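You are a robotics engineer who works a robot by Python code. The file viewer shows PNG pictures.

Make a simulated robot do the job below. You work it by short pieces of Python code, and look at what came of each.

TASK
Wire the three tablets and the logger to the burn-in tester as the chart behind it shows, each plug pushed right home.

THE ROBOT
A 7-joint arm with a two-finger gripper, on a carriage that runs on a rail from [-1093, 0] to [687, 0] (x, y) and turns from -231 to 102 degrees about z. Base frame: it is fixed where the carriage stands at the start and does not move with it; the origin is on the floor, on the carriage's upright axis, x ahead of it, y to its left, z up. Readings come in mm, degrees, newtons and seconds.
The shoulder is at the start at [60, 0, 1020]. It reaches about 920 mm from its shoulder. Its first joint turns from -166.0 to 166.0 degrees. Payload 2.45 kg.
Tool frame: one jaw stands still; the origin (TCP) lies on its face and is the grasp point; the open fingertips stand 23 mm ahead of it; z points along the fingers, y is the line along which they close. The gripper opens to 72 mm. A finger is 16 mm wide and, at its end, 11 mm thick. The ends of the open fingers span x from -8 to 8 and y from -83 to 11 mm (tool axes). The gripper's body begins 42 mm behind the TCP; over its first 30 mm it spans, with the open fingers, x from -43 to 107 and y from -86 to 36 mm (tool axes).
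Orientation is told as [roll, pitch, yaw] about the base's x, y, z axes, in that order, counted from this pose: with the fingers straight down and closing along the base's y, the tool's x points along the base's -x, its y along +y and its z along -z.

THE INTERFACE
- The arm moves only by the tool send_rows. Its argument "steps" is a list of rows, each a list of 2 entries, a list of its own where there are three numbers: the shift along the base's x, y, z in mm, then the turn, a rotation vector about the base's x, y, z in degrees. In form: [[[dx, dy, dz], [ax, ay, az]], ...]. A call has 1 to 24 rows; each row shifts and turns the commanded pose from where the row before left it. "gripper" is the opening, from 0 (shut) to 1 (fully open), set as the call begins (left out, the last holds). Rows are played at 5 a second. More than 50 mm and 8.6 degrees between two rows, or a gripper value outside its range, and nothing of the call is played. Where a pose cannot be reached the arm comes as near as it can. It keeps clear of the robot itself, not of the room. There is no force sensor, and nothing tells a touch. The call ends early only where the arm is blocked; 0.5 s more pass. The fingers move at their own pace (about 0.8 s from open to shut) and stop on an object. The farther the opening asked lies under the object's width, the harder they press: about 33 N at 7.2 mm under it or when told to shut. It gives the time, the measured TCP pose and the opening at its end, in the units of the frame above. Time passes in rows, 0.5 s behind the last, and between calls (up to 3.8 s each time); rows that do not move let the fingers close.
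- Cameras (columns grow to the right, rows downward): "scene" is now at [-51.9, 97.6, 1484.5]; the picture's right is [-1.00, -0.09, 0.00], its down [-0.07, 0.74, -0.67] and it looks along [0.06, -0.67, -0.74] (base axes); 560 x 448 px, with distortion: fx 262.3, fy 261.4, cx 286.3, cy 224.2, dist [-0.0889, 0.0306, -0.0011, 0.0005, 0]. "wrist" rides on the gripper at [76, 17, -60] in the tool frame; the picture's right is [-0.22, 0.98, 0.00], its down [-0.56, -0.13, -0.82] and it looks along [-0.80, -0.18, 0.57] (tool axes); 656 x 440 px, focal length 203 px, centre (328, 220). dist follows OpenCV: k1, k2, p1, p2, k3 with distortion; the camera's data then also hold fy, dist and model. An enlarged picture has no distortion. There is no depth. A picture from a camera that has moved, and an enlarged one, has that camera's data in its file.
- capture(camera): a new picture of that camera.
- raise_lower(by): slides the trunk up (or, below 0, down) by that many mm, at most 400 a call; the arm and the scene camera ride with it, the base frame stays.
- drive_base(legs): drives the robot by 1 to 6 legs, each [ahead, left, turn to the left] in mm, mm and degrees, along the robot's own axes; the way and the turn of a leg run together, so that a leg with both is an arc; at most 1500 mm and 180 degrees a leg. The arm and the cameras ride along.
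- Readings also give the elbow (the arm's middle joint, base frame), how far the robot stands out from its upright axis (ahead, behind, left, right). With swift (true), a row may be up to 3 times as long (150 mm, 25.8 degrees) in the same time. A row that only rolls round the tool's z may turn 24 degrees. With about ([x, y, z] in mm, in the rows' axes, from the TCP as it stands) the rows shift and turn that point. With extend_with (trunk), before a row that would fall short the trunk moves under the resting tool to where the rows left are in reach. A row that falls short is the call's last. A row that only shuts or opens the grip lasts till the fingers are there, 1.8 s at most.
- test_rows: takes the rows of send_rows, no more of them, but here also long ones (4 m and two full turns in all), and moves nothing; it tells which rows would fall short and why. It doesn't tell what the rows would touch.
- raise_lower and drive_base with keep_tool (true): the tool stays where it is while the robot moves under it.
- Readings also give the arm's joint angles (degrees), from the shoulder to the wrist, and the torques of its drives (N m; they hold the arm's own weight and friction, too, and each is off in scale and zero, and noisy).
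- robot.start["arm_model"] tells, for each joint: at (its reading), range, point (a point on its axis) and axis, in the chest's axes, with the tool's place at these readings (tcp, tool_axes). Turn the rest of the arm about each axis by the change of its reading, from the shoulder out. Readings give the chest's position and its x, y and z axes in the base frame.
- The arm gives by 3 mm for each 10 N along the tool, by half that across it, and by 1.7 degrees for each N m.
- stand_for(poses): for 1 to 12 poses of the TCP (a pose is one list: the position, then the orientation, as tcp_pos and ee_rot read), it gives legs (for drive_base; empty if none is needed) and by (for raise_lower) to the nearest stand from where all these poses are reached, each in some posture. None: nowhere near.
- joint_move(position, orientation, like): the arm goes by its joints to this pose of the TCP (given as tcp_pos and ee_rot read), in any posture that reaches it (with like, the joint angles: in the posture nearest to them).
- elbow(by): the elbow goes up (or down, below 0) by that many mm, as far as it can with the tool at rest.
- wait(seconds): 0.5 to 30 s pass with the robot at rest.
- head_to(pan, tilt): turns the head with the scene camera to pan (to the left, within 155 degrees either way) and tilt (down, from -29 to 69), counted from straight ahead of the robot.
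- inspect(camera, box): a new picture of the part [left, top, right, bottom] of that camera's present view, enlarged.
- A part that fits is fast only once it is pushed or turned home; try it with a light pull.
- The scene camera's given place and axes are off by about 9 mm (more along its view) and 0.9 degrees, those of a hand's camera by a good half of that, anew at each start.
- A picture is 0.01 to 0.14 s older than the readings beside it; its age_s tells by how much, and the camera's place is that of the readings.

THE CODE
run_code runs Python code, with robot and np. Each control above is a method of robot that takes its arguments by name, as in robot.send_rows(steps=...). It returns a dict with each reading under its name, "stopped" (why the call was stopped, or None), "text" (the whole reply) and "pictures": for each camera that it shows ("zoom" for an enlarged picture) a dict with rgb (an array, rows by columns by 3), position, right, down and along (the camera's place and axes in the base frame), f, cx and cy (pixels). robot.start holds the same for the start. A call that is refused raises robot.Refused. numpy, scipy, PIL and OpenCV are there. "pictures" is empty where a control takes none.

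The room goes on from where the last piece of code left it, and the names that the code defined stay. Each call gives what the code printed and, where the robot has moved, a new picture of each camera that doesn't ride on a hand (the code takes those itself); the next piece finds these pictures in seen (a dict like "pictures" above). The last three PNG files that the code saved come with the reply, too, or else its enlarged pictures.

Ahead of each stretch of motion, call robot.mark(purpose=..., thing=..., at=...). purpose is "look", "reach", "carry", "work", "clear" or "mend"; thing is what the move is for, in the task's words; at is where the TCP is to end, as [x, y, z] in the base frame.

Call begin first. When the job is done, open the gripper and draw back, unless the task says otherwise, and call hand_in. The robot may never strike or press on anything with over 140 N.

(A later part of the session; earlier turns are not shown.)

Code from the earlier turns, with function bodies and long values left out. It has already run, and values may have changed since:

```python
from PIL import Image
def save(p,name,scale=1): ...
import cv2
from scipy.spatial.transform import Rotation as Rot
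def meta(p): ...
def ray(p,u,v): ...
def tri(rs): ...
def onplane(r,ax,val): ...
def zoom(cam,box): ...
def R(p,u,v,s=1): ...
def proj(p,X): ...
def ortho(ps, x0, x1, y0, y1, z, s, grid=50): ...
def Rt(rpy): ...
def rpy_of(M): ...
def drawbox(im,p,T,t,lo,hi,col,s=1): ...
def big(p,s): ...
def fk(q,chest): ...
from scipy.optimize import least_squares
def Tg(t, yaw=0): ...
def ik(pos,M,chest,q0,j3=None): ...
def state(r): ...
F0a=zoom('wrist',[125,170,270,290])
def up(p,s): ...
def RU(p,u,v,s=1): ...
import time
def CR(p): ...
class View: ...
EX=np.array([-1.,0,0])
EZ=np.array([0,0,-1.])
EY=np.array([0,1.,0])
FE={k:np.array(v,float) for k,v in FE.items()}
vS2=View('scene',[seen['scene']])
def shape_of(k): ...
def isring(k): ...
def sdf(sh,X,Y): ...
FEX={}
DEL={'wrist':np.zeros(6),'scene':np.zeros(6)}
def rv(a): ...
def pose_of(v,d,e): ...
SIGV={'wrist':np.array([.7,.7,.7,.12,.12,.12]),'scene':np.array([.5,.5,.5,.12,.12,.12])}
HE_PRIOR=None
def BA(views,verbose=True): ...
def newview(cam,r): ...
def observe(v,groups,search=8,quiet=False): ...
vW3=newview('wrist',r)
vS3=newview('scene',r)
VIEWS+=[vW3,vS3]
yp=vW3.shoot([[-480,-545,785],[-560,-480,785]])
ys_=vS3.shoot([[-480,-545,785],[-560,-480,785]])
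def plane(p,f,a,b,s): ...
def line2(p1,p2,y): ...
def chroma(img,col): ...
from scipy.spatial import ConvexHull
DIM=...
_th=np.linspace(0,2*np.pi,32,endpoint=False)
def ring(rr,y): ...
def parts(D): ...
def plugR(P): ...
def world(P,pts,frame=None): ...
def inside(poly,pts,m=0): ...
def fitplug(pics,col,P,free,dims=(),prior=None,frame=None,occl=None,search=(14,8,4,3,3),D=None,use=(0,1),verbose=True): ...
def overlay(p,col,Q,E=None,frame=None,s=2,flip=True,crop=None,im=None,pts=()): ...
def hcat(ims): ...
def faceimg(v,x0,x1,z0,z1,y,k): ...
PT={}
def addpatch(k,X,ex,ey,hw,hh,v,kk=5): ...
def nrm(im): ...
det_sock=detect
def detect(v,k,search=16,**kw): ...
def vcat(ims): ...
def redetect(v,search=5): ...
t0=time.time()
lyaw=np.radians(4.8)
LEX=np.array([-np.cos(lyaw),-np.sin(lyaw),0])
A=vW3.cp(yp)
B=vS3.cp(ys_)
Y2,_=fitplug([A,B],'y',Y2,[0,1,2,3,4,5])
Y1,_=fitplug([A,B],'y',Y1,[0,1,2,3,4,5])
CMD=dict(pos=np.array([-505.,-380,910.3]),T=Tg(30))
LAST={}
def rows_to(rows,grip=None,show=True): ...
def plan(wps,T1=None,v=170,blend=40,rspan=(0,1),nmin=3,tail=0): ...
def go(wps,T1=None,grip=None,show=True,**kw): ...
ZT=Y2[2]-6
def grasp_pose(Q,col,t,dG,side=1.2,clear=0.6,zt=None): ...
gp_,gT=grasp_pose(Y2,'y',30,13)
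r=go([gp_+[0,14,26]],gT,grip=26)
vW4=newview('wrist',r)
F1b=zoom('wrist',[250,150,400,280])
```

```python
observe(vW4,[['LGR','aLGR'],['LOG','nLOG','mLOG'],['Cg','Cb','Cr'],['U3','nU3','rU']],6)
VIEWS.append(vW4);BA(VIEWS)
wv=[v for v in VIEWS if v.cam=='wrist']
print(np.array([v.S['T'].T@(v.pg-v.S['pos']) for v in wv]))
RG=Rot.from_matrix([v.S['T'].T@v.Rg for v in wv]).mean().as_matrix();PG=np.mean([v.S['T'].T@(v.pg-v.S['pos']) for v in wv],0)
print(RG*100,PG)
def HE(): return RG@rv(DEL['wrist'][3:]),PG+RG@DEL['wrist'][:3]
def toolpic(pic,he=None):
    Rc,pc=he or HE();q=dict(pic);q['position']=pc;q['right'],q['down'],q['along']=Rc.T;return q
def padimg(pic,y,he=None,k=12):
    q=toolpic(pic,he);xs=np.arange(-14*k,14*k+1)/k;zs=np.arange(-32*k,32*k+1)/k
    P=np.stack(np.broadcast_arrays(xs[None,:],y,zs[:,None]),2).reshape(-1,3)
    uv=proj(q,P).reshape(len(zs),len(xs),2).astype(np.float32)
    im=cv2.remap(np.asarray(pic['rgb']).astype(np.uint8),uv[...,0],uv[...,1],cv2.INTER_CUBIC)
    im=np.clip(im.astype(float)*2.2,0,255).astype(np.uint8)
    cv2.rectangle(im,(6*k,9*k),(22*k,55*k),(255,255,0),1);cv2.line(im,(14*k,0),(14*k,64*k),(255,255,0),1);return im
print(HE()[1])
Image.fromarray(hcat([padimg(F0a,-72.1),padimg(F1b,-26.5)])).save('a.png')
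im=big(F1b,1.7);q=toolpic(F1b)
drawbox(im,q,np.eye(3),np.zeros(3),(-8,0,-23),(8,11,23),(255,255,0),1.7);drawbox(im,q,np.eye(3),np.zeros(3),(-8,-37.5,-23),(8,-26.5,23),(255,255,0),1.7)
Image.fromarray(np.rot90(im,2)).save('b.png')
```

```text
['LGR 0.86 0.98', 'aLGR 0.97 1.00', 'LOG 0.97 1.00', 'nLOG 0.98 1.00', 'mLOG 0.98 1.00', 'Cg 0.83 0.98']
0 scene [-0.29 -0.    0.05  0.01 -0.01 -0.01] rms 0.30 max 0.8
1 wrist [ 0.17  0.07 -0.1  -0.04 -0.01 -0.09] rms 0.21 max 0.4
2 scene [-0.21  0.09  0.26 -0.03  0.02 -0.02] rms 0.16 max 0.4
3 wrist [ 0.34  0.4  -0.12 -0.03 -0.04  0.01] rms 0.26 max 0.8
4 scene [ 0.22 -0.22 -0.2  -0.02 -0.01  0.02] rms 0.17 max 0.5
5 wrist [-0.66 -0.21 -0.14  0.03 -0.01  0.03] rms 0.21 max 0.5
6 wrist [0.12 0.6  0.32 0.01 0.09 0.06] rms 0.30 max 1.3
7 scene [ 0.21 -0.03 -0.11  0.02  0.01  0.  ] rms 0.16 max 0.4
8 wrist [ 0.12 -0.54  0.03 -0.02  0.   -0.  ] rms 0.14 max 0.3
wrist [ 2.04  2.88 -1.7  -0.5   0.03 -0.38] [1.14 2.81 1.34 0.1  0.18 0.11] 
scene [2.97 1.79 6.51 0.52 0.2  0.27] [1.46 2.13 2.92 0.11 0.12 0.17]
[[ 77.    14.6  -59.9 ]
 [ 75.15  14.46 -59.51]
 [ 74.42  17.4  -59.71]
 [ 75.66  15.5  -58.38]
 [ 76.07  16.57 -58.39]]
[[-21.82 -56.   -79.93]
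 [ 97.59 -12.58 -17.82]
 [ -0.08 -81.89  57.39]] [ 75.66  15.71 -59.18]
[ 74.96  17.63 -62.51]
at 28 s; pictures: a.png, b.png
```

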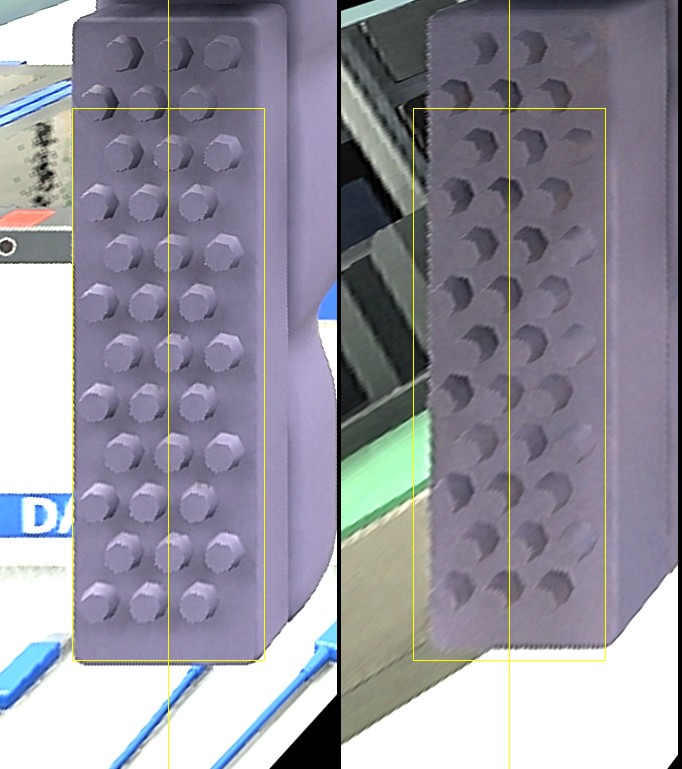

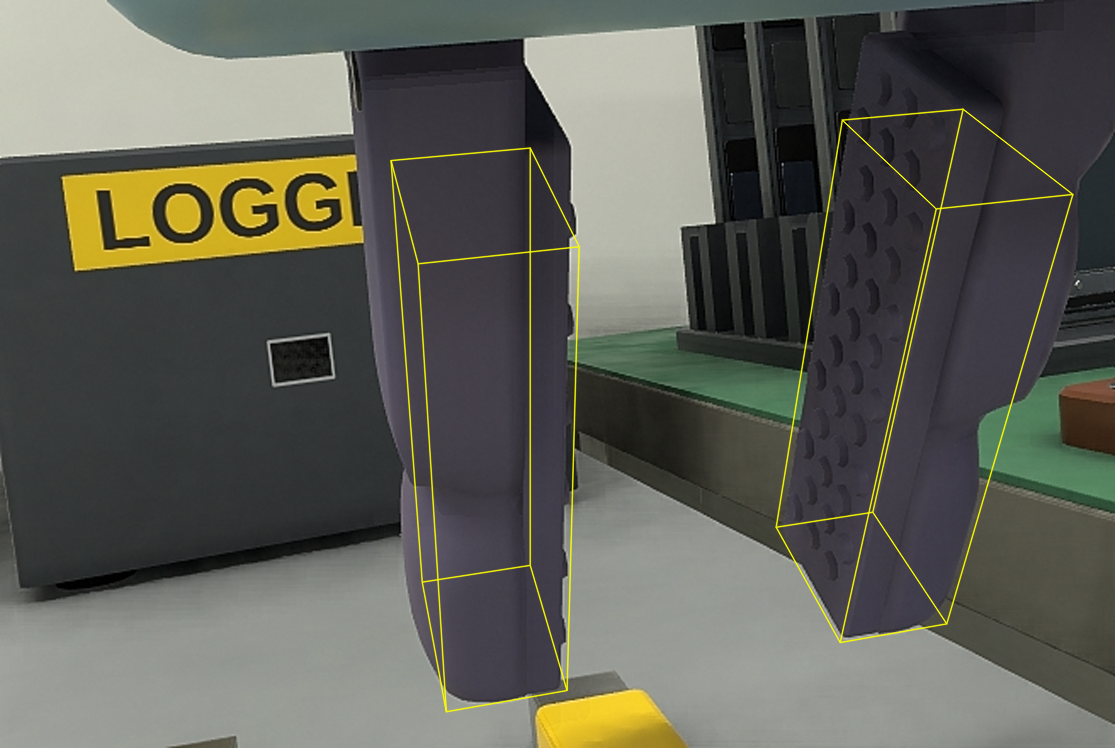

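```python
def set_he(p,s=.4):
    global HE_PRIOR
    HE_PRIOR=(np.r_[RG.T@(np.array(p)-PG),0,0,0],np.array([s,s,s,.5,.5,.5]))
def fuse(v,cmd=None):
    # prior of the view: mean of picture's pose, reading and command
    if not hasattr(v,'raw'): v.raw=(v.Rg.copy(),v.pg.copy())
    Ts=[v.raw[0]@RG.T,v.S['T']];ps=[v.raw[1]-Ts[0]@PG,v.S['pos']]
    if cmd is not None: v.cmd=(cmd['T'].copy(),cmd['pos'].copy());Ts.append(cmd['T']);ps.append(cmd['pos'])
    T=Rot.from_matrix(Ts).mean().as_matrix();p=np.mean(ps,0)
    v.Rg=T@RG;v.pg=p+T@PG;v.R,v.p=pose_of(v,DEL['wrist'],getattr(v,'e',np.zeros(6)))
def tool_of(v):
    Rc,pc=HE();T=v.R@Rc.T;return T,v.p-T@pc
for v in wv: fuse(v,CMD if v is vW4 else None)
SIGV['wrist']=np.array([.5,.5,.5,.08,.08,.08])
set_he([76.6,18.2,-63.8]);BA(VIEWS);print(HE()[1])
yq=vW4.shoot(world(Y2,np.array([[-12,-14,-8],[12,35,8.]])));yq1=vW4.shoot(world(Y1,np.array([[-12,-14,-8],[12,35,8.]])))
Y2,E=fitplug([vW4.cp(yq),vW3.cp(yp),vS3.cp(ys_)],'y',Y2,[0,1,2,3,4,5],('w','h','L','e'))
Y1,E=fitplug([vW4.cp(yq1),vW3.cp(yp),vS3.cp(ys_)],'y',Y1,[0,1,2,3,4,5],('w','h','L','e'))
Y2s,_=fitplug([vW4.cp(yq)],'y',Y2,[0,1,2,3,4,5]);Y1s,_=fitplug([vW4.cp(yq1)],'y',Y1,[0,1,2,3,4,5])
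T,p=tool_of(vW4);print('true-cmd',p-CMD['pos'],np.degrees(Rot.from_matrix(T@CMD['T'].T).as_rotvec()))
print(FE['LGR'],FE['LOG'],FE['U1'],FE['P1'])
Image.fromarray(hcat([overlay(vW4.cp(yq),'y',Y2,crop=40),overlay(vW4.cp(yq1),'y',Y1,crop=40)])).save('a.png')
```

```text
0 scene [-0.26  0.02 -0.01  0.   -0.01 -0.01] rms 0.29 max 0.7
1 wrist [ 0.43  0.12 -0.37  0.   -0.01 -0.04] rms 0.25 max 0.6
2 scene [-0.05 -0.02  0.12 -0.02  0.01 -0.01] rms 0.12 max 0.2
3 wrist [-0.46  0.37  0.07  0.01 -0.03 -0.06] rms 0.27 max 0.8
4 scene [ 0.09 -0.16 -0.21 -0.02 -0.01  0.02] rms 0.17 max 0.4
5 wrist [-0.16 -0.42  0.15 -0.01 -0.01  0.03] rms 0.20 max 0.4
6 wrist [-0.08  0.5   0.28  0.   -0.    0.05] rms 0.31 max 1.3
7 scene [ 0.19  0.07  0.08  0.01  0.01 -0.  ] rms 0.16 max 0.4
8 wrist [ 0.3  -0.5  -0.14  0.    0.08  0.01] rms 0.17 max 0.3
wrist [ 2.18  3.15 -3.48 -0.54  0.01 -0.35] [0.33 0.39 0.37 0.08 0.16 0.09] 
scene [3.95 2.37 5.84 0.53 0.18 0.31] [1.07 1.28 1.15 0.1  0.11 0.16]
[ 76.19  18.06 -63.75]
fit [-544.9  -507.13  785.25   -3.77   -0.35   -0.18] {'w': 14.09, 'h': 12.17, 'L': 21.86, 'e': 1.51} n 428 med 0.16 >1.5px 3
fit [-496.92 -509.97  785.46   -3.78    0.53    0.28] {'w': 13.99, 'h': 12.0, 'L': 22.3, 'e': 1.47} n 442 med 0.12 >1.5px 4
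fit [-544.91 -507.27  785.18   -3.86   -0.1    -0.25] {} n 232 med 0.11 >1.5px 0
fit [-496.87 -510.61  785.15   -4.04    0.01    0.33] {} n 247 med 0.16 >1.5px 11
true-cmd [ 0.83 -0.38 -0.21] [0.07 0.13 0.03]
[-522.64 -645.6   824.29] [-333.57 -642.52  834.12] [-108.6  -642.29  833.76] [ 311.62 -641.96  833.29]
at 28 s; pictures: a.png
```

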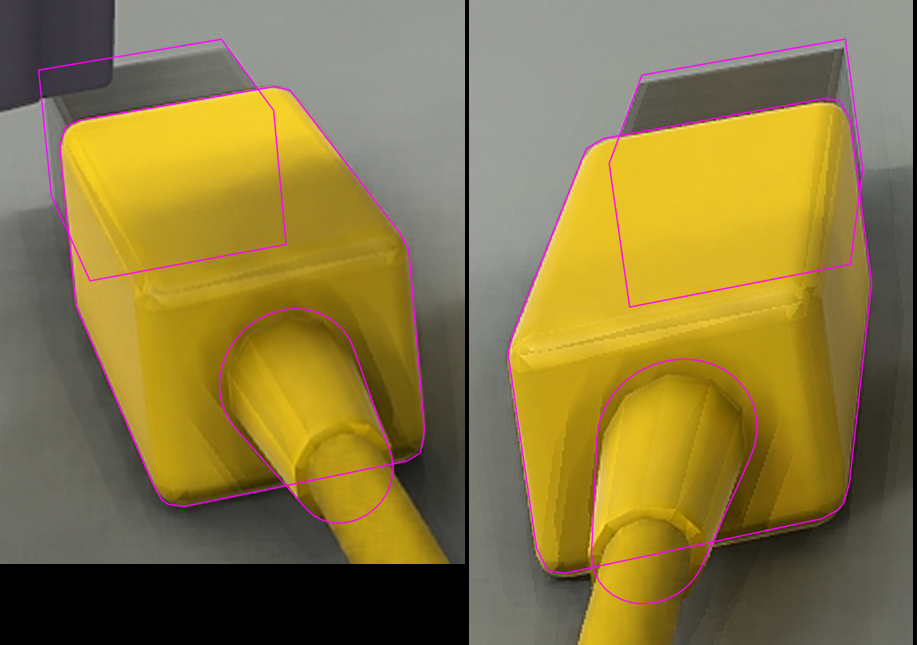

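```python
DIM['y'].update(e=1.5,mw=11.1,mh=7.4,s0=3.4,s1=2.4,sL=9.)
ZT=779.2
def offs(v):
    T,p=tool_of(v);return p-CMD['pos'],T@CMD['T'].T
dp,dR=offs(vW4)
gp_,gT=grasp_pose(Y2s,'y',30,13)
r=go([gp_-dp],dR.T@gT,v=70)
vW5=newview('wrist',r);fuse(vW5,CMD)
observe(vW5,[['LGR','aLGR'],['LOG','nLOG','mLOG'],['U3','nU3','rU']],6)
VIEWS.append(vW5);BA(VIEWS,False)
yq=vW5.shoot(world(Y2,np.array([[-20,-14,-8],[14,35,14.]])))
Q,_=fitplug([vW5.cp(yq)],'y',Y2s,[0,1,2,3,4,5],prior=[2,2,2,2,2,2])
T,p=tool_of(vW5);print('true-cmd',p-CMD['pos'],np.degrees(Rot.from_matrix(T@CMD['T'].T).as_rotvec()))
print('plug front in tool',T.T@(Q[:3]-p),'corner over plug axis',(p+T@np.array([8,0,23]))[2]-Q[2])
Image.fromarray(overlay(vW5.cp(yq),'y',Q,s=1.6)).save('a.png');Image.fromarray(up(vW5.pics[0],1.4)).save('b.png')
vS=newview('scene',r);sq=vS.shoot([p+[40,110,40],p+[-40,-40,-25]]);save(sq,'c.png',1.7)
```

```text
t 28.9 cmd [-535.96 -483.79  803.93] read-cmd [ 0.86  0.29 -0.93] [ 0.16  0.04 -0.16] w 26.5 
  q [ 62.2  23.1  28.  114.5  10.9  23.9 -55.1] tau [ -0.37 -17.17   2.76  -5.99   0.04  -0.44   0.03] 
['LGR 0.84 0.98', 'aLGR 0.98 1.00', 'LOG 0.97 1.00', 'nLOG 0.98 1.00', 'mLOG 0.98 1.00']
wrist [ 2.17  3.16 -3.48 -0.54  0.02 -0.34] [0.33 0.39 0.36 0.07 0.16 0.09] 
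scene [3.86 2.39 5.65 0.53 0.17 0.3 ] [1.04 1.27 1.1  0.1  0.11 0.16]
fit [-544.68 -507.15  785.17   -3.51   -0.45    0.1 ] {} n 157 med 0.12 >1.5px 5
true-cmd [ 0.11  0.32 -0.28] [ 0.07  0.04 -0.09]
plug front in tool [-11.75  -7.19  28.11] corner over plug axis -5.431578571298587
at 29 s; pictures: scene, a.png, b.png, c.png
```

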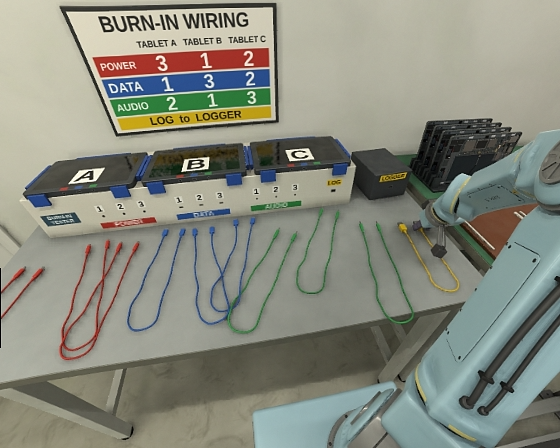

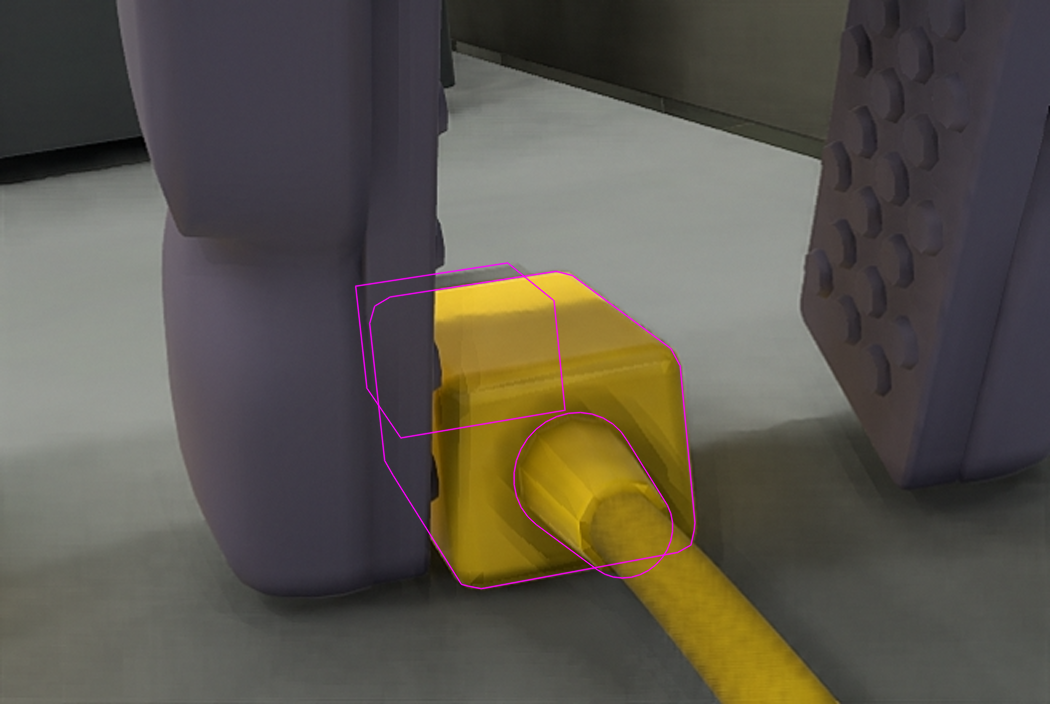

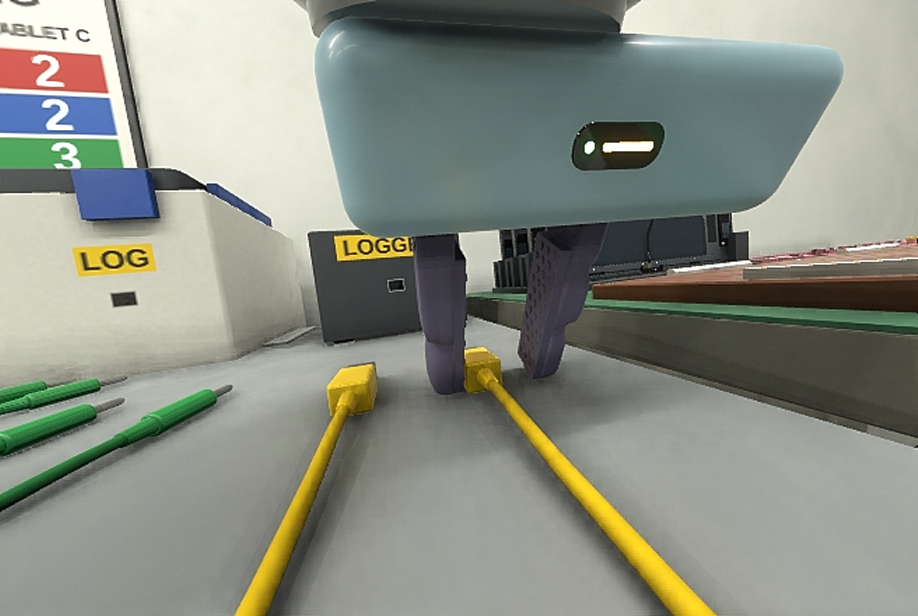

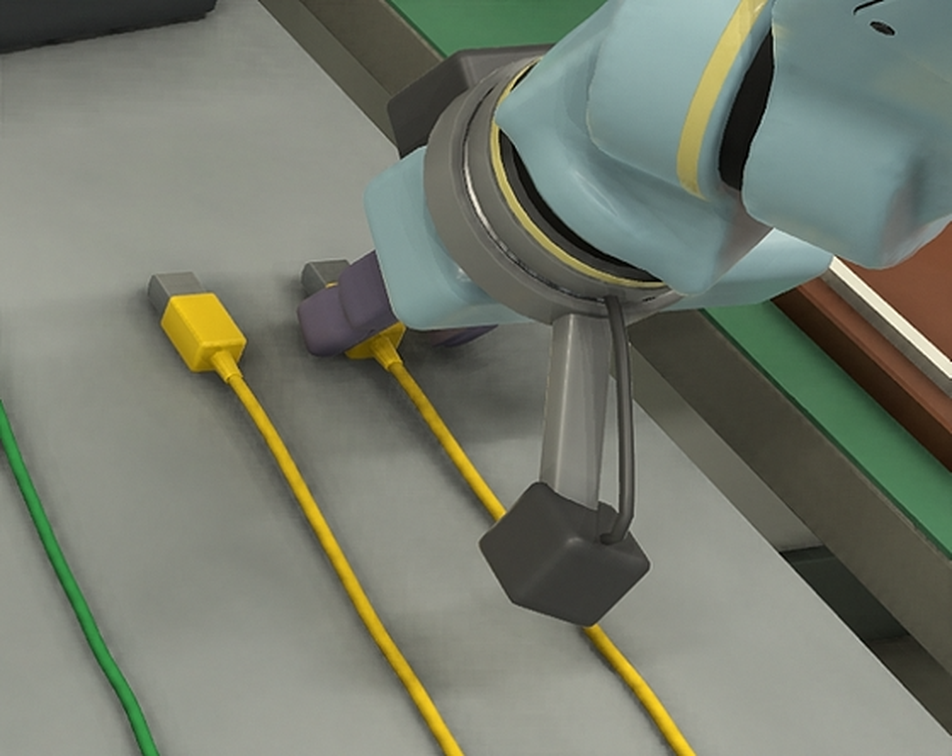

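```python
Z3=np.zeros(3)
r=rows_to([(Z3,Z3)],grip=0)
def tool2plug(Q,T,p):
    M=T.T@plugR(Q);return T.T@(Q[:3]-p),M
def Qtool(t,F):
    # plug pose in the "levelled" hand frame (axes of the base when the hand is at Tg(t))
    return np.r_[Tg(t)@F,0,0,0]
def handframe(t): return (Tg(t).T,np.zeros(3))   # levelled frame -> tool frame
FIXPOLY=np.array([[x,y,z] for x in(-8,8) for y in(-0.1,13) for z in(-40,23)],float)
def finger_polys(q,w):
    out=[]
    u=proj(q,FIXPOLY);out.append(u[ConvexHull(u).vertices]);return out
def inhand(col,t,Q0,prior=(.5,2,1,1.5,2,2),dims=(),pic=None,search=(14,8,4,3,3)):
    fr=handframe(t);D=DIM[col]
    if pic is None:
        X=world(Q0,np.array([[a*(D['w']/2+6),y,b*(D['h']/2+7)] for a in(-1,1) for b in(-1,1) for y in(-D['mL'],D['L']+D['sL'])]),fr)
        uv=proj(toolpic(dict(f=203.,cx=328.,cy=220.)),X);c=(uv.min(0)+uv.max(0))/2
        pic=zoom('wrist',[c[0]-55,c[1]-37,c[0]+55,c[1]+37])
    q=toolpic(pic)
    Q,E=fitplug([q],col,Q0,[0,1,2,3,4,5],dims,prior=prior,frame=fr,occl=[finger_polys(q,0)],search=search)
    return Q,q
F=T.T@(Q[:3]-p);F[1]=-7.;H0=Qtool(30,F);print(H0)
H,q=inhand('y',30,H0,prior=(1,2,1,2,2,2));im1=overlay(q,'y',H,frame=handframe(30),s=1.5)
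F2=zoom('wrist',[250,150,400,280])
def insert_pose(k,H,t,col,gap,yaw=0):
    # hand pose that puts the plug's tip gap mm before socket k, the plug square to the face
    Rs=rv([0,0,yaw]);Rl=Rs@plugR(H).T      # levelled frame -> base
    front=FE[k]+Rs@EY*(gap+DIM[col]['mL'])
    return front-Rl@H[:3],Rl@Tg(t)
ip,iT=insert_pose('LGR',H0,30,'y',10,4.8)
robot.mark(purpose='carry',thing='yellow lead plug to the logger socket',at=list(ip))
r=go([CMD['pos']+[3,-15,42],ip+[-2,35,0],ip],iT,v=130,rspan=(.15,.8))
vW6=newview('wrist',r);fuse(vW6,CMD)
H,q=inhand('y',30,H,prior=(1,2,1,2,2,2));im2=overlay(q,'y',H,frame=handframe(30),s=1.5)
Image.fromarray(im1).save('a.png');Image.fromarray(im2).save('b.png');Image.fromarray(up(vW6.pics[0],1.4)).save('c.png')
```

```text
t 29.7 cmd [-535.96 -483.79  803.93] read-cmd [ 0.96  0.39 -0.93] [-0.02  0.23  0.04] w 12.7 
  q [ 62.2  23.   28.  114.6  10.9  23.7 -55.1] tau [  0.19 -16.13   2.76  -5.83   0.04  -0.22  -0.05] 
[ -7.   -24.23 -18.47   0.     0.     0.  ]
fit [ -6.44 -23.72 -18.34   0.17   0.22   0.49] {} n 127 med 0.15 >1.5px 3
t 31.6 cmd [-519.45 -599.14  842.65] read-cmd [-0.25  0.54 -0.85] [-0.01  0.09  0.25] w 12.7 
  q [ 47.6  30.8  23.3  92.3  -1.4  39.4 -51.2] tau [  0.68 -21.76   2.76  -7.39   0.27  -0.49  -0.01] 
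fit [ -6.48 -23.82 -18.24  -0.25  -0.06   1.64] {} n 126 med 0.30 >1.5px 4
at 32 s; pictures: scene, a.png, b.png, c.png
```

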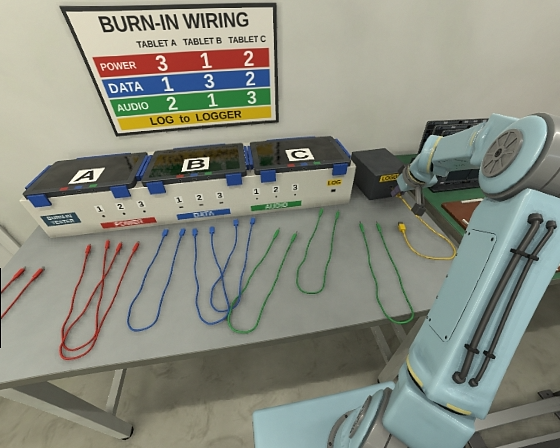

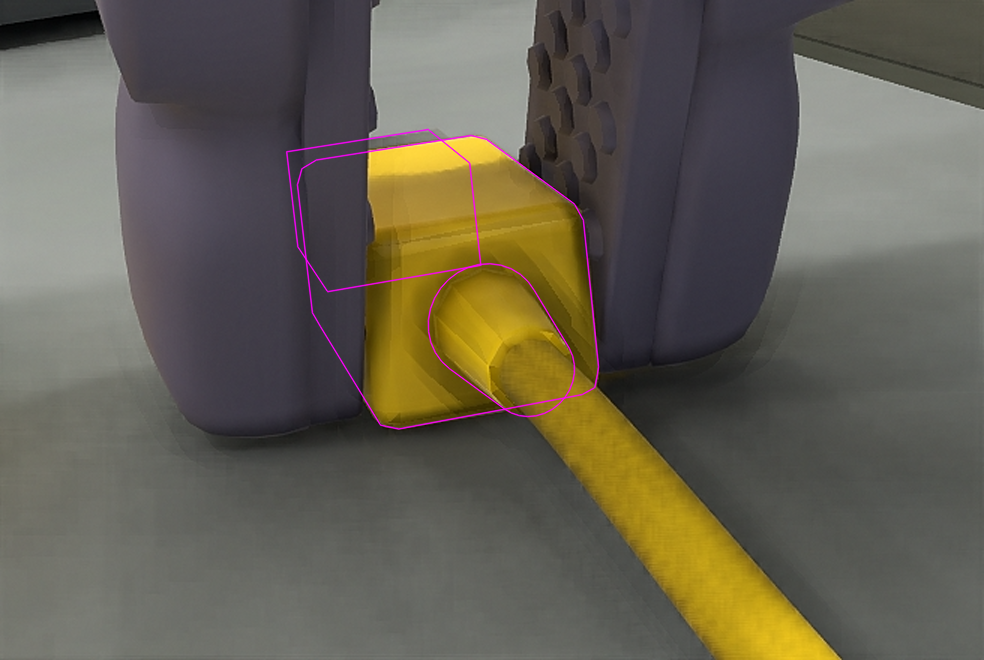

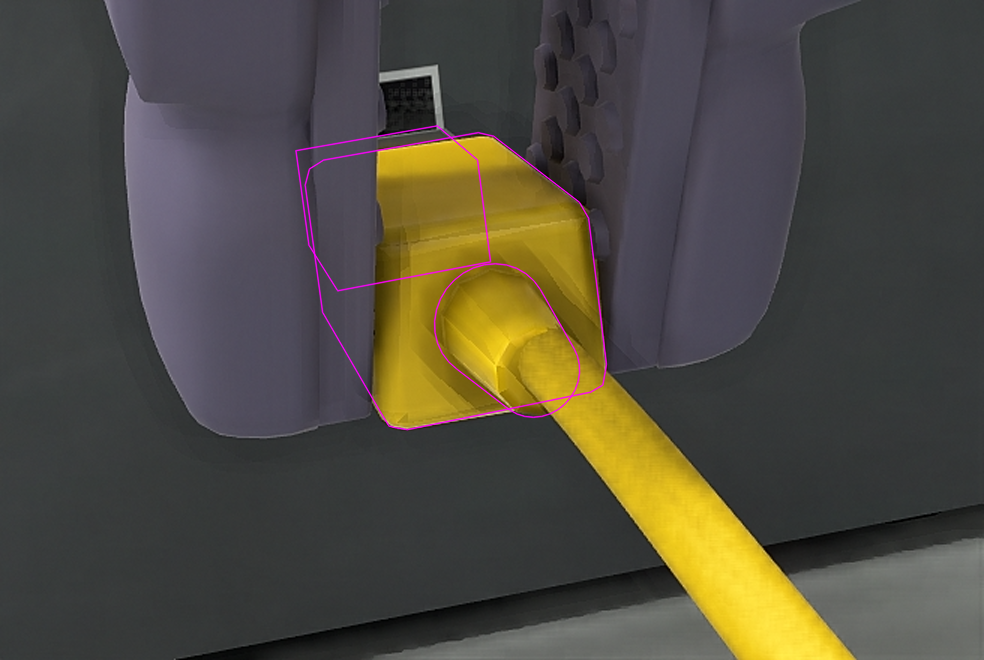

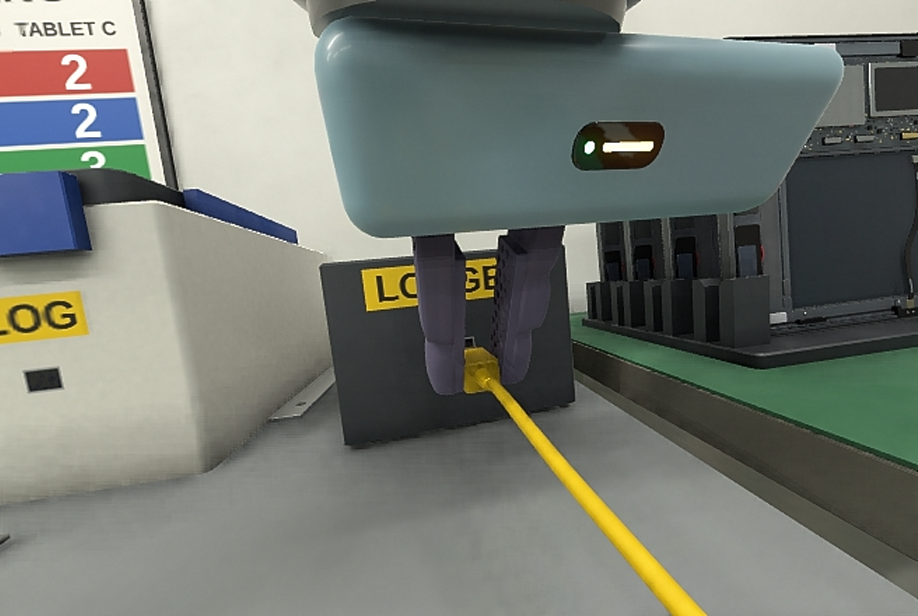

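```python
addpatch('cLGR',FE['LGR']+[0,0,35]-41*LEX,LEX,EZ,10,11.5,vW5,8)
for v in VIEWS:
    d=detect(v,'cLGR',4)
    if d and d['sym']>0.88: v.obs['cLGR']=d
observe(vW6,[['cLGR'],['LOG'],['mLOG']],4)
VIEWS.append(vW6);BA(VIEWS,False)
def plug_world(v,H,t):
    T,p=tool_of(v);Rl=T@Tg(t).T;return p+Rl@H[:3],Rl@plugR(H)
def misfit(v,k,H,t,col,yaw=0,show=True):
    Fw,Rw=plug_world(v,H,t);tip=Fw-Rw@EY*DIM[col]['mL'];Rs=rv([0,0,yaw])
    e=Rs.T@(tip-FE[k]);a=Rot.from_matrix(Rs.T@Rw).as_euler('ZXY',degrees=True)
    T,p=tool_of(v)
    if show: print('tip-socket (side,out,up)',e,'yaw,pitch,roll',a,'| true-cmd',p-CMD['pos'],np.degrees(Rot.from_matrix(T@CMD['T'].T).as_rotvec()))
    return e,a
def draw_sock(im,v,pic,k,s,flip=True):
    sh=shape_of(k);ex=FEX.get(k,EX)
    pts=[FE[k]+ex*sh[1]/2*np.cos(a)+EZ*sh[1]/2*np.sin(a) for a in _th] if sh[0]=='c' else [FE[k]+a*sh[1]/2*ex+b*sh[2]/2*EZ for a,b in((-1,-1),(1,-1),(1,1),(-1,1))]
    u=(v.px(pic,np.array(pts))+.5)*s-.5
    if flip: u=np.array([im.shape[1]-1,im.shape[0]-1])-u
    cv2.polylines(im,[np.round(u*16).astype(np.int32)],True,(0,255,0) if shape_of(k)[1]!=4.8 else (255,128,0),1,cv2.LINE_AA,4);return im
e,a=misfit(vW6,'LGR',H,30,'y',4.8)
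im=overlay(q,'y',H,frame=handframe(30),s=2);Image.fromarray(draw_sock(im,vW6,q,'LGR',2)).save('a.png')
vS=newview('scene',r);sq=vS.shoot([FE['LGR']+[30,60,30],FE['LGR']+[-30,0,-25]]);save(sq,'c.png',1.7)
print(FE['LGR'],FE['aLGR'],FE['bLGR'],FE['cLGR'])
```

```text
['cLGR 0.99 1.00', 'LOG 0.97 1.00', 'mLOG 0.97 1.00']
wrist [ 2.15  3.16 -3.5  -0.59 -0.06 -0.32] [0.33 0.39 0.36 0.07 0.13 0.08] 
scene [3.6  2.13 5.83 0.58 0.21 0.38] [0.99 1.23 1.01 0.1  0.09 0.14]
tip-socket (side,out,up) [ 1.54 10.74 -1.18] yaw,pitch,roll [-0.1  -0.1   1.79] | true-cmd [ 0.41  0.21 -1.08] [-0.05  0.15  0.15]
[-523.13 -646.03  824.57] [-490.2  -643.14  859.73] [-555.94 -648.64  859.58] [-482.29 -642.48  859.57]
at 32 s; pictures: a.png, c.png
```

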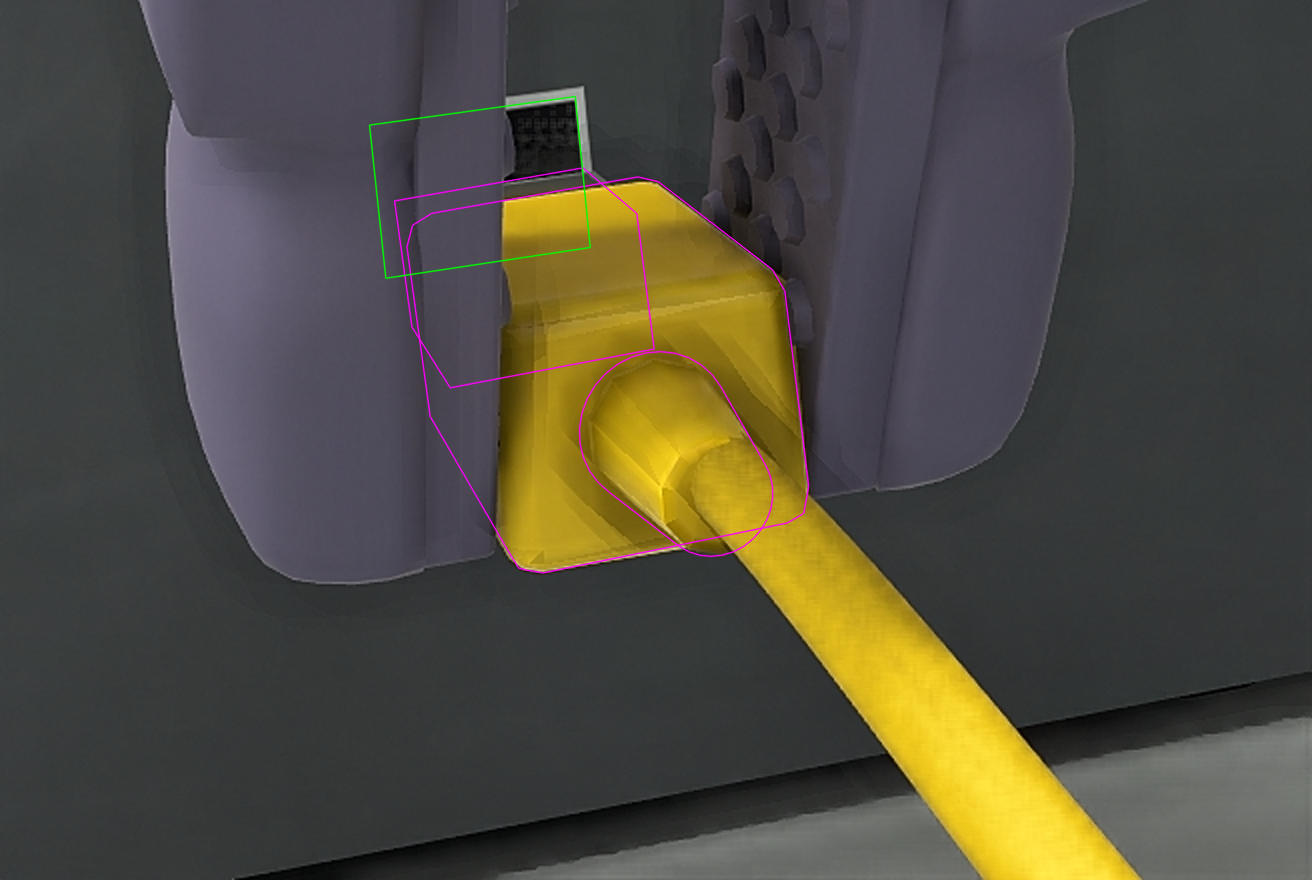

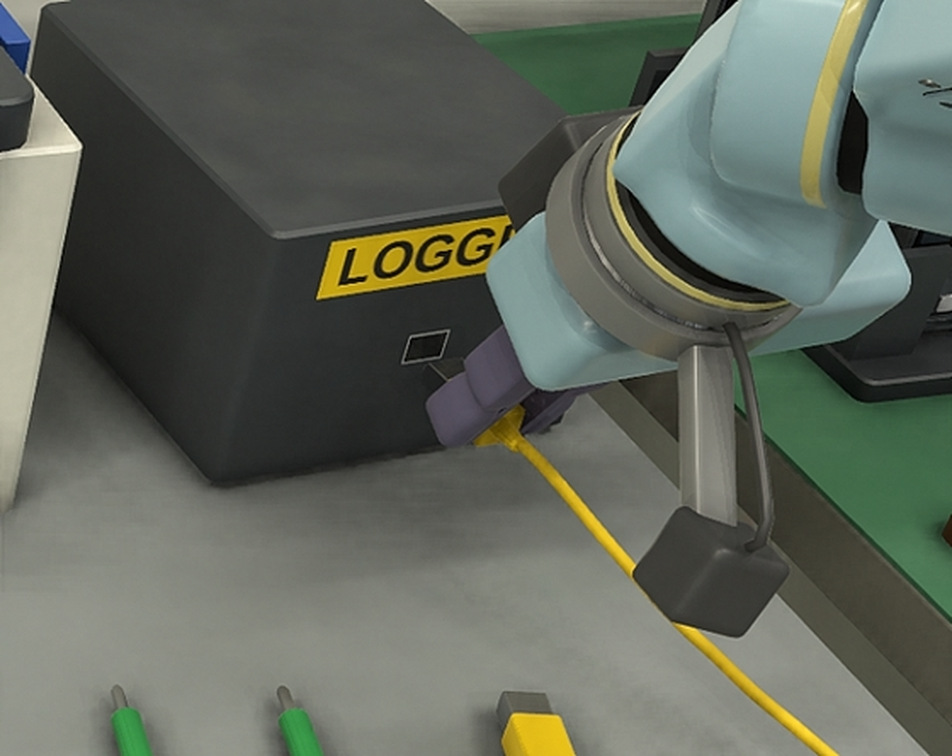

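```python
H=np.array([-6.46,-23.77,-18.33,0,0.1,0.5])
e,a=misfit(vW6,'LGR',H,30,'y',4.8)
Rs=rv([0,0,4.8]);d=Rs@(np.array([0,2.,0])-e)
robot.mark(purpose='work',thing='yellow plug into the logger socket',at=list(CMD['pos']+d+Rs@[0,-14,0]))
r=rows_to([(d*.6,Z3),(d*.4,Z3)])
def locate(v,fixT=None,sig=None):
    ks=list(v.obs);X=np.array([FE[k] for k in ks]);xy=np.array([v.obs[k]['xy'] for k in ks]);sg=np.array([v.obs[k]['sig'] for k in ks])
    sig=np.array([1.,1,1,.12,.12,.12]) if sig is None else np.array(sig)
    def f(e):
        Rc,pc=pose_of(v,DEL[v.cam],e);c=(X-pc)@Rc;return np.r_[e/sig,((c[:,:2]/c[:,2:]-xy)/sg[:,None]).ravel()]
    r=least_squares(f,np.zeros(6),loss='soft_l1',f_scale=2);v.e=r.x;v.R,v.p=pose_of(v,DEL[v.cam],v.e);return np.abs(r.fun[6:]).max()
def wview(groups,search=4,quiet=True):
    v=newview('wrist',LAST['r']);fuse(v,CMD);observe(v,groups,search,quiet)
    if v.obs: m=locate(v);print('landmarks',list(v.obs),'worst %.1f'%m,'e',v.e)
    return v
v7=wview([['cLGR'],['LOG'],['mLOG']])
e,a=misfit(v7,'LGR',H,30,'y',4.8)
H7,q=inhand('y',30,H)
im=overlay(q,'y',H,frame=handframe(30),s=2);Image.fromarray(draw_sock(im,v7,q,'LGR',2)).save('a.png')
```

```text
tip-socket (side,out,up) [ 1.61 10.79 -1.3 ] yaw,pitch,roll [0.15 0.06 0.65] | true-cmd [ 0.41  0.21 -1.08] [-0.05  0.15  0.15]
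t 32.5 cmd [-520.31 -608.04  843.96] read-cmd [ 0.51  0.24 -1.16] [-0.01  0.09  0.15] w 12.7 
  q [ 46.5  31.7  22.7  90.4  -2.2  40.4 -50.6] tau [ -0.25 -21.74   3.    -7.43   0.05  -0.29  -0.01] 
landmarks ['cLGR'] worst 0.0 e [-0.09 -0.02  0.05 -0.   -0.   -0.  ]
tip-socket (side,out,up) [-0.28  1.99  0.44] yaw,pitch,roll [0.08 0.01 0.61] | true-cmd [ 0.16  0.18 -0.66] [-0.09  0.1   0.08]
fit [ -6.62 -23.41 -18.05  -0.53  -0.1    1.64] {} n 130 med 0.38 >1.5px 5
at 32 s; pictures: scene, a.png
```

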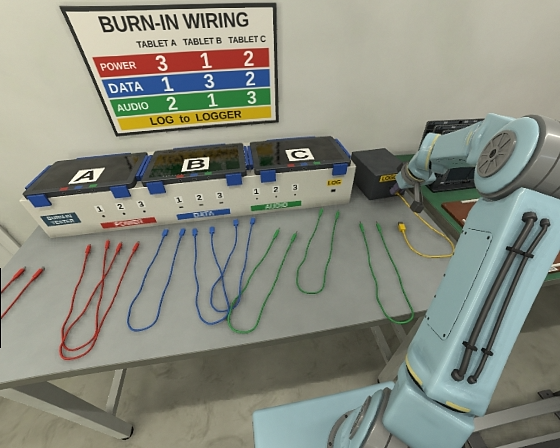

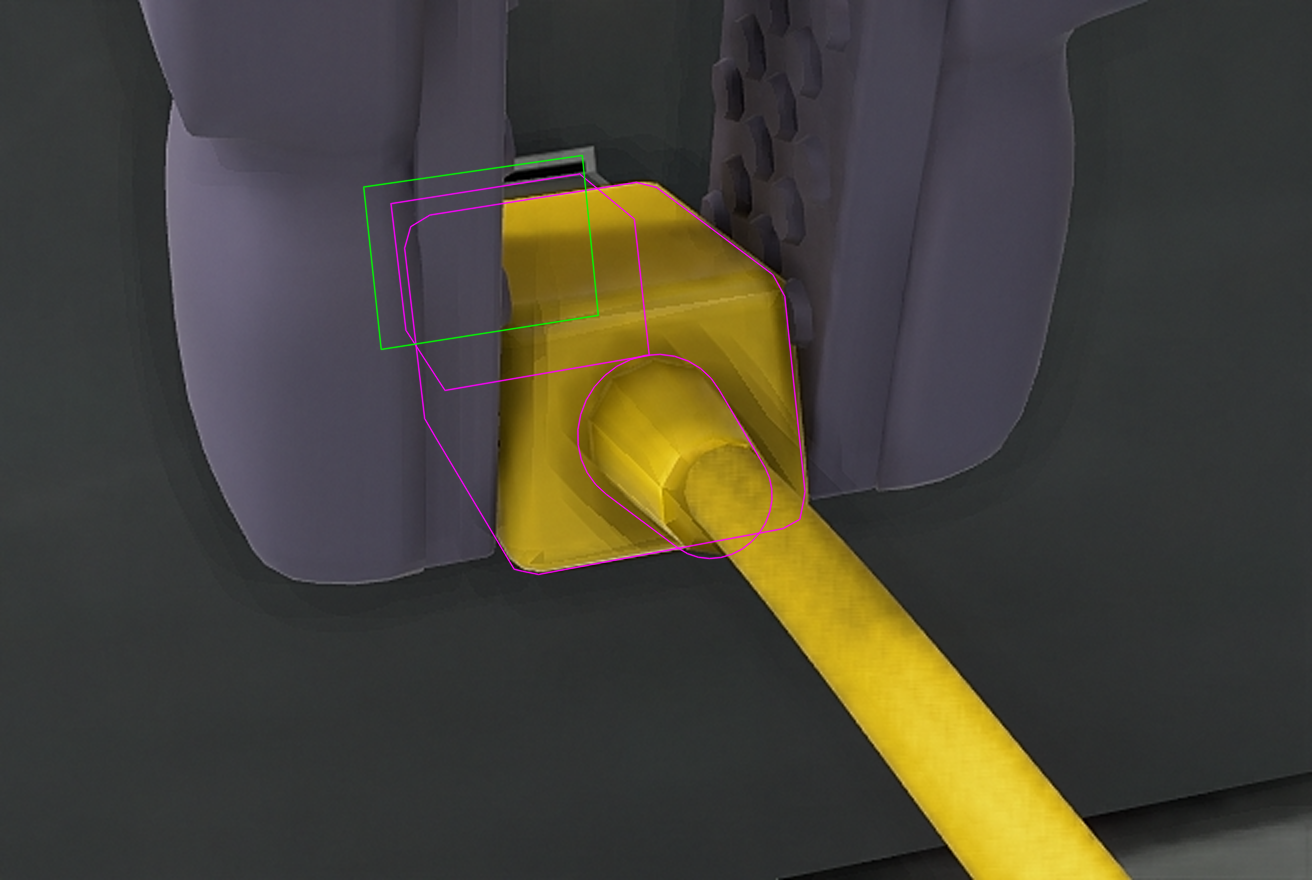

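```python
for k,X in {'dLGR':FE['LGR']+62*LEX+[0,0,47],'eLGR':FE['LGR']-62*LEX+[0,0,-40],'fLGR':FE['LGR']+62*LEX+[0,0,-40],'hLGR':FE['LGR']-62*LEX+[0,0,47]}.items():
    v7.shoot([X+a*12*LEX+b*12*EZ for a in(-1,1) for b in(-1,1)]);addpatch(k,X,LEX,EZ,7,7,v7,8)
Image.fromarray(hcat([PT[k]['t'] for k in('dLGR','eLGR','fLGR','hLGR')])).save('b.png')
LG=[['cLGR','hLGR'],['dLGR'],['eLGR'],['fLGR']]
vSa=newview('scene',r);observe(vSa,[['cLGR','nLOG','mLOG','LOG']],5)
def logger_shift():
    v=newview('scene',LAST['r']);observe(v,[['cLGR','nLOG','mLOG','LOG']],5,True)
    print('scene shifts (mm)',{k:np.round((v.obs[k]['xy']-vSa.obs[k]['xy'])*850,2) for k in v.obs if k in vSa.obs});return v
d=Rs@(np.array([0.2,-9.,-0.3]))
r=rows_to([(Rs@[.2,-2,-.3],Z3),(Rs@[0,-3.5,0],Z3),(Rs@[0,-3.5,0],Z3)])
v8=wview(LG);e,a=misfit(v8,'LGR',H,30,'y',4.8);H8,q=inhand('y',30,H);logger_shift()
im=overlay(q,'y',H,frame=handframe(30),s=1.6);Image.fromarray(draw_sock(im,v8,q,'LGR',1.6)).save('a.png')
```

```text
['cLGR 0.97 1.00', 'nLOG 1.00 1.00', 'mLOG 1.00 1.00', 'LOG 0.98 1.00']
t 33.3 cmd [-519.36 -616.99  843.66] read-cmd [0.76 0.49 0.24] [0.1  0.01 0.  ] w 12.7 
  q [ 45.3  32.5  22.   88.8  -3.   41.4 -49.9] tau [ -0.81 -21.99   3.14  -8.91   0.3   -1.29   0.08] 
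landmarks ['cLGR', 'hLGR', 'eLGR', 'fLGR'] worst 0.6 e [-0.3   1.81 -0.59  0.03  0.03  0.03]
tip-socket (side,out,up) [ 0.06 -4.88 -0.06] yaw,pitch,roll [0.03 0.22 0.56] | true-cmd [ 0.15  2.25 -0.73] [0.11 0.07 0.03]
fit [ -6.71 -23.3  -18.07  -0.89  -0.1    1.71] {} n 134 med 0.37 >1.5px 21
scene shifts (mm) {'cLGR': array([-0.14,  0.06]), 'nLOG': array([-0.06,  0.05]), 'mLOG': array([-0.07,  0.06]), 'LOG': array([-0.06,  0.05])}
at 33 s; pictures: scene, b.png, a.png
```

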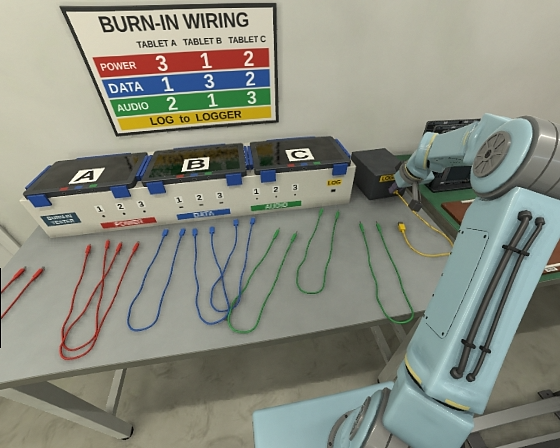

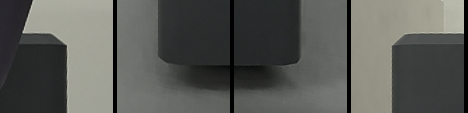

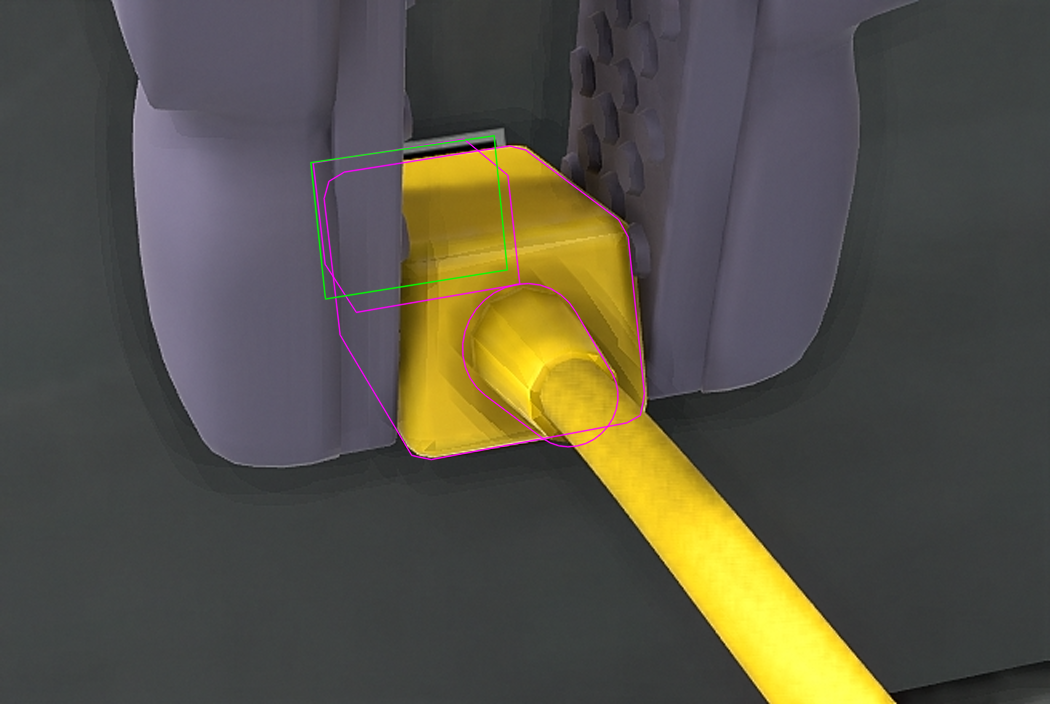

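```python
def force(S,S_ref):
    # force of the hand on the world from the change of the drive torques
    q=S['q'];ch=S['chest'];ca=S['cax'].T
    p,T,pts,axs=fk(q,np.zeros(3));tip=p+T@np.array([0,-5,22.])
    J=np.array([ca@np.cross(a,tip-c)/1000 for a,c in zip(axs,pts)])
    W=1/np.array([.45,.7,.4,.45,.15,.12,.08]);dt=S['tau']-S_ref['tau']
    return np.linalg.lstsq(J*W[:,None],dt*W,rcond=None)[0]
Sref=v7.S;print('F',force(v8.S,Sref))
r=rows_to([(Rs@[0,-3.5,0],Z3),(Rs@[0,-3.5,0],Z3)])
v9=wview(LG);e,a=misfit(v9,'LGR',H,30,'y',4.8);H9,q=inhand('y',30,H);vs=logger_shift();print('F',force(v9.S,Sref))
im=overlay(q,'y',H,frame=handframe(30),s=1.6);Image.fromarray(draw_sock(im,v9,q,'LGR',1.6)).save('a.png')
sq=vs.shoot([FE['LGR']+[30,30,30],FE['LGR']+[-30,0,-25]]);save(sq,'c.png',1.7)
```

```text
F [-2.12 -6.14 -0.08]
t 34.0 cmd [-518.78 -623.96  843.66] read-cmd [ 0.38  2.76 -0.26] [ 0.5   0.04 -0.1 ] w 12.7 
  q [ 44.2  33.1  21.3  87.5  -3.8  42.4 -49.3] tau [ -2.4  -22.13   4.51 -10.87   0.7   -1.64  -0.07] 
landmarks ['cLGR', 'hLGR', 'eLGR', 'fLGR'] worst 0.9 e [-0.69  2.54 -0.21  0.08 -0.06  0.02]
tip-socket (side,out,up) [ 0.04 -9.66 -0.08] yaw,pitch,roll [-0.04  0.54  0.44] | true-cmd [-0.04  4.36 -0.53] [ 0.44 -0.02 -0.04]
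fit [ -6.52 -23.04 -17.83  -0.31  -0.94   0.2 ] {} n 135 med 0.24 >1.5px 15
scene shifts (mm) {'cLGR': array([-0.6 ,  0.12]), 'nLOG': array([-0.42,  0.12]), 'mLOG': array([-0.45,  0.12]), 'LOG': array([-0.41,  0.1 ])}
F [ -1.24 -10.31   1.32]
at 34 s; pictures: scene, a.png, c.png
```

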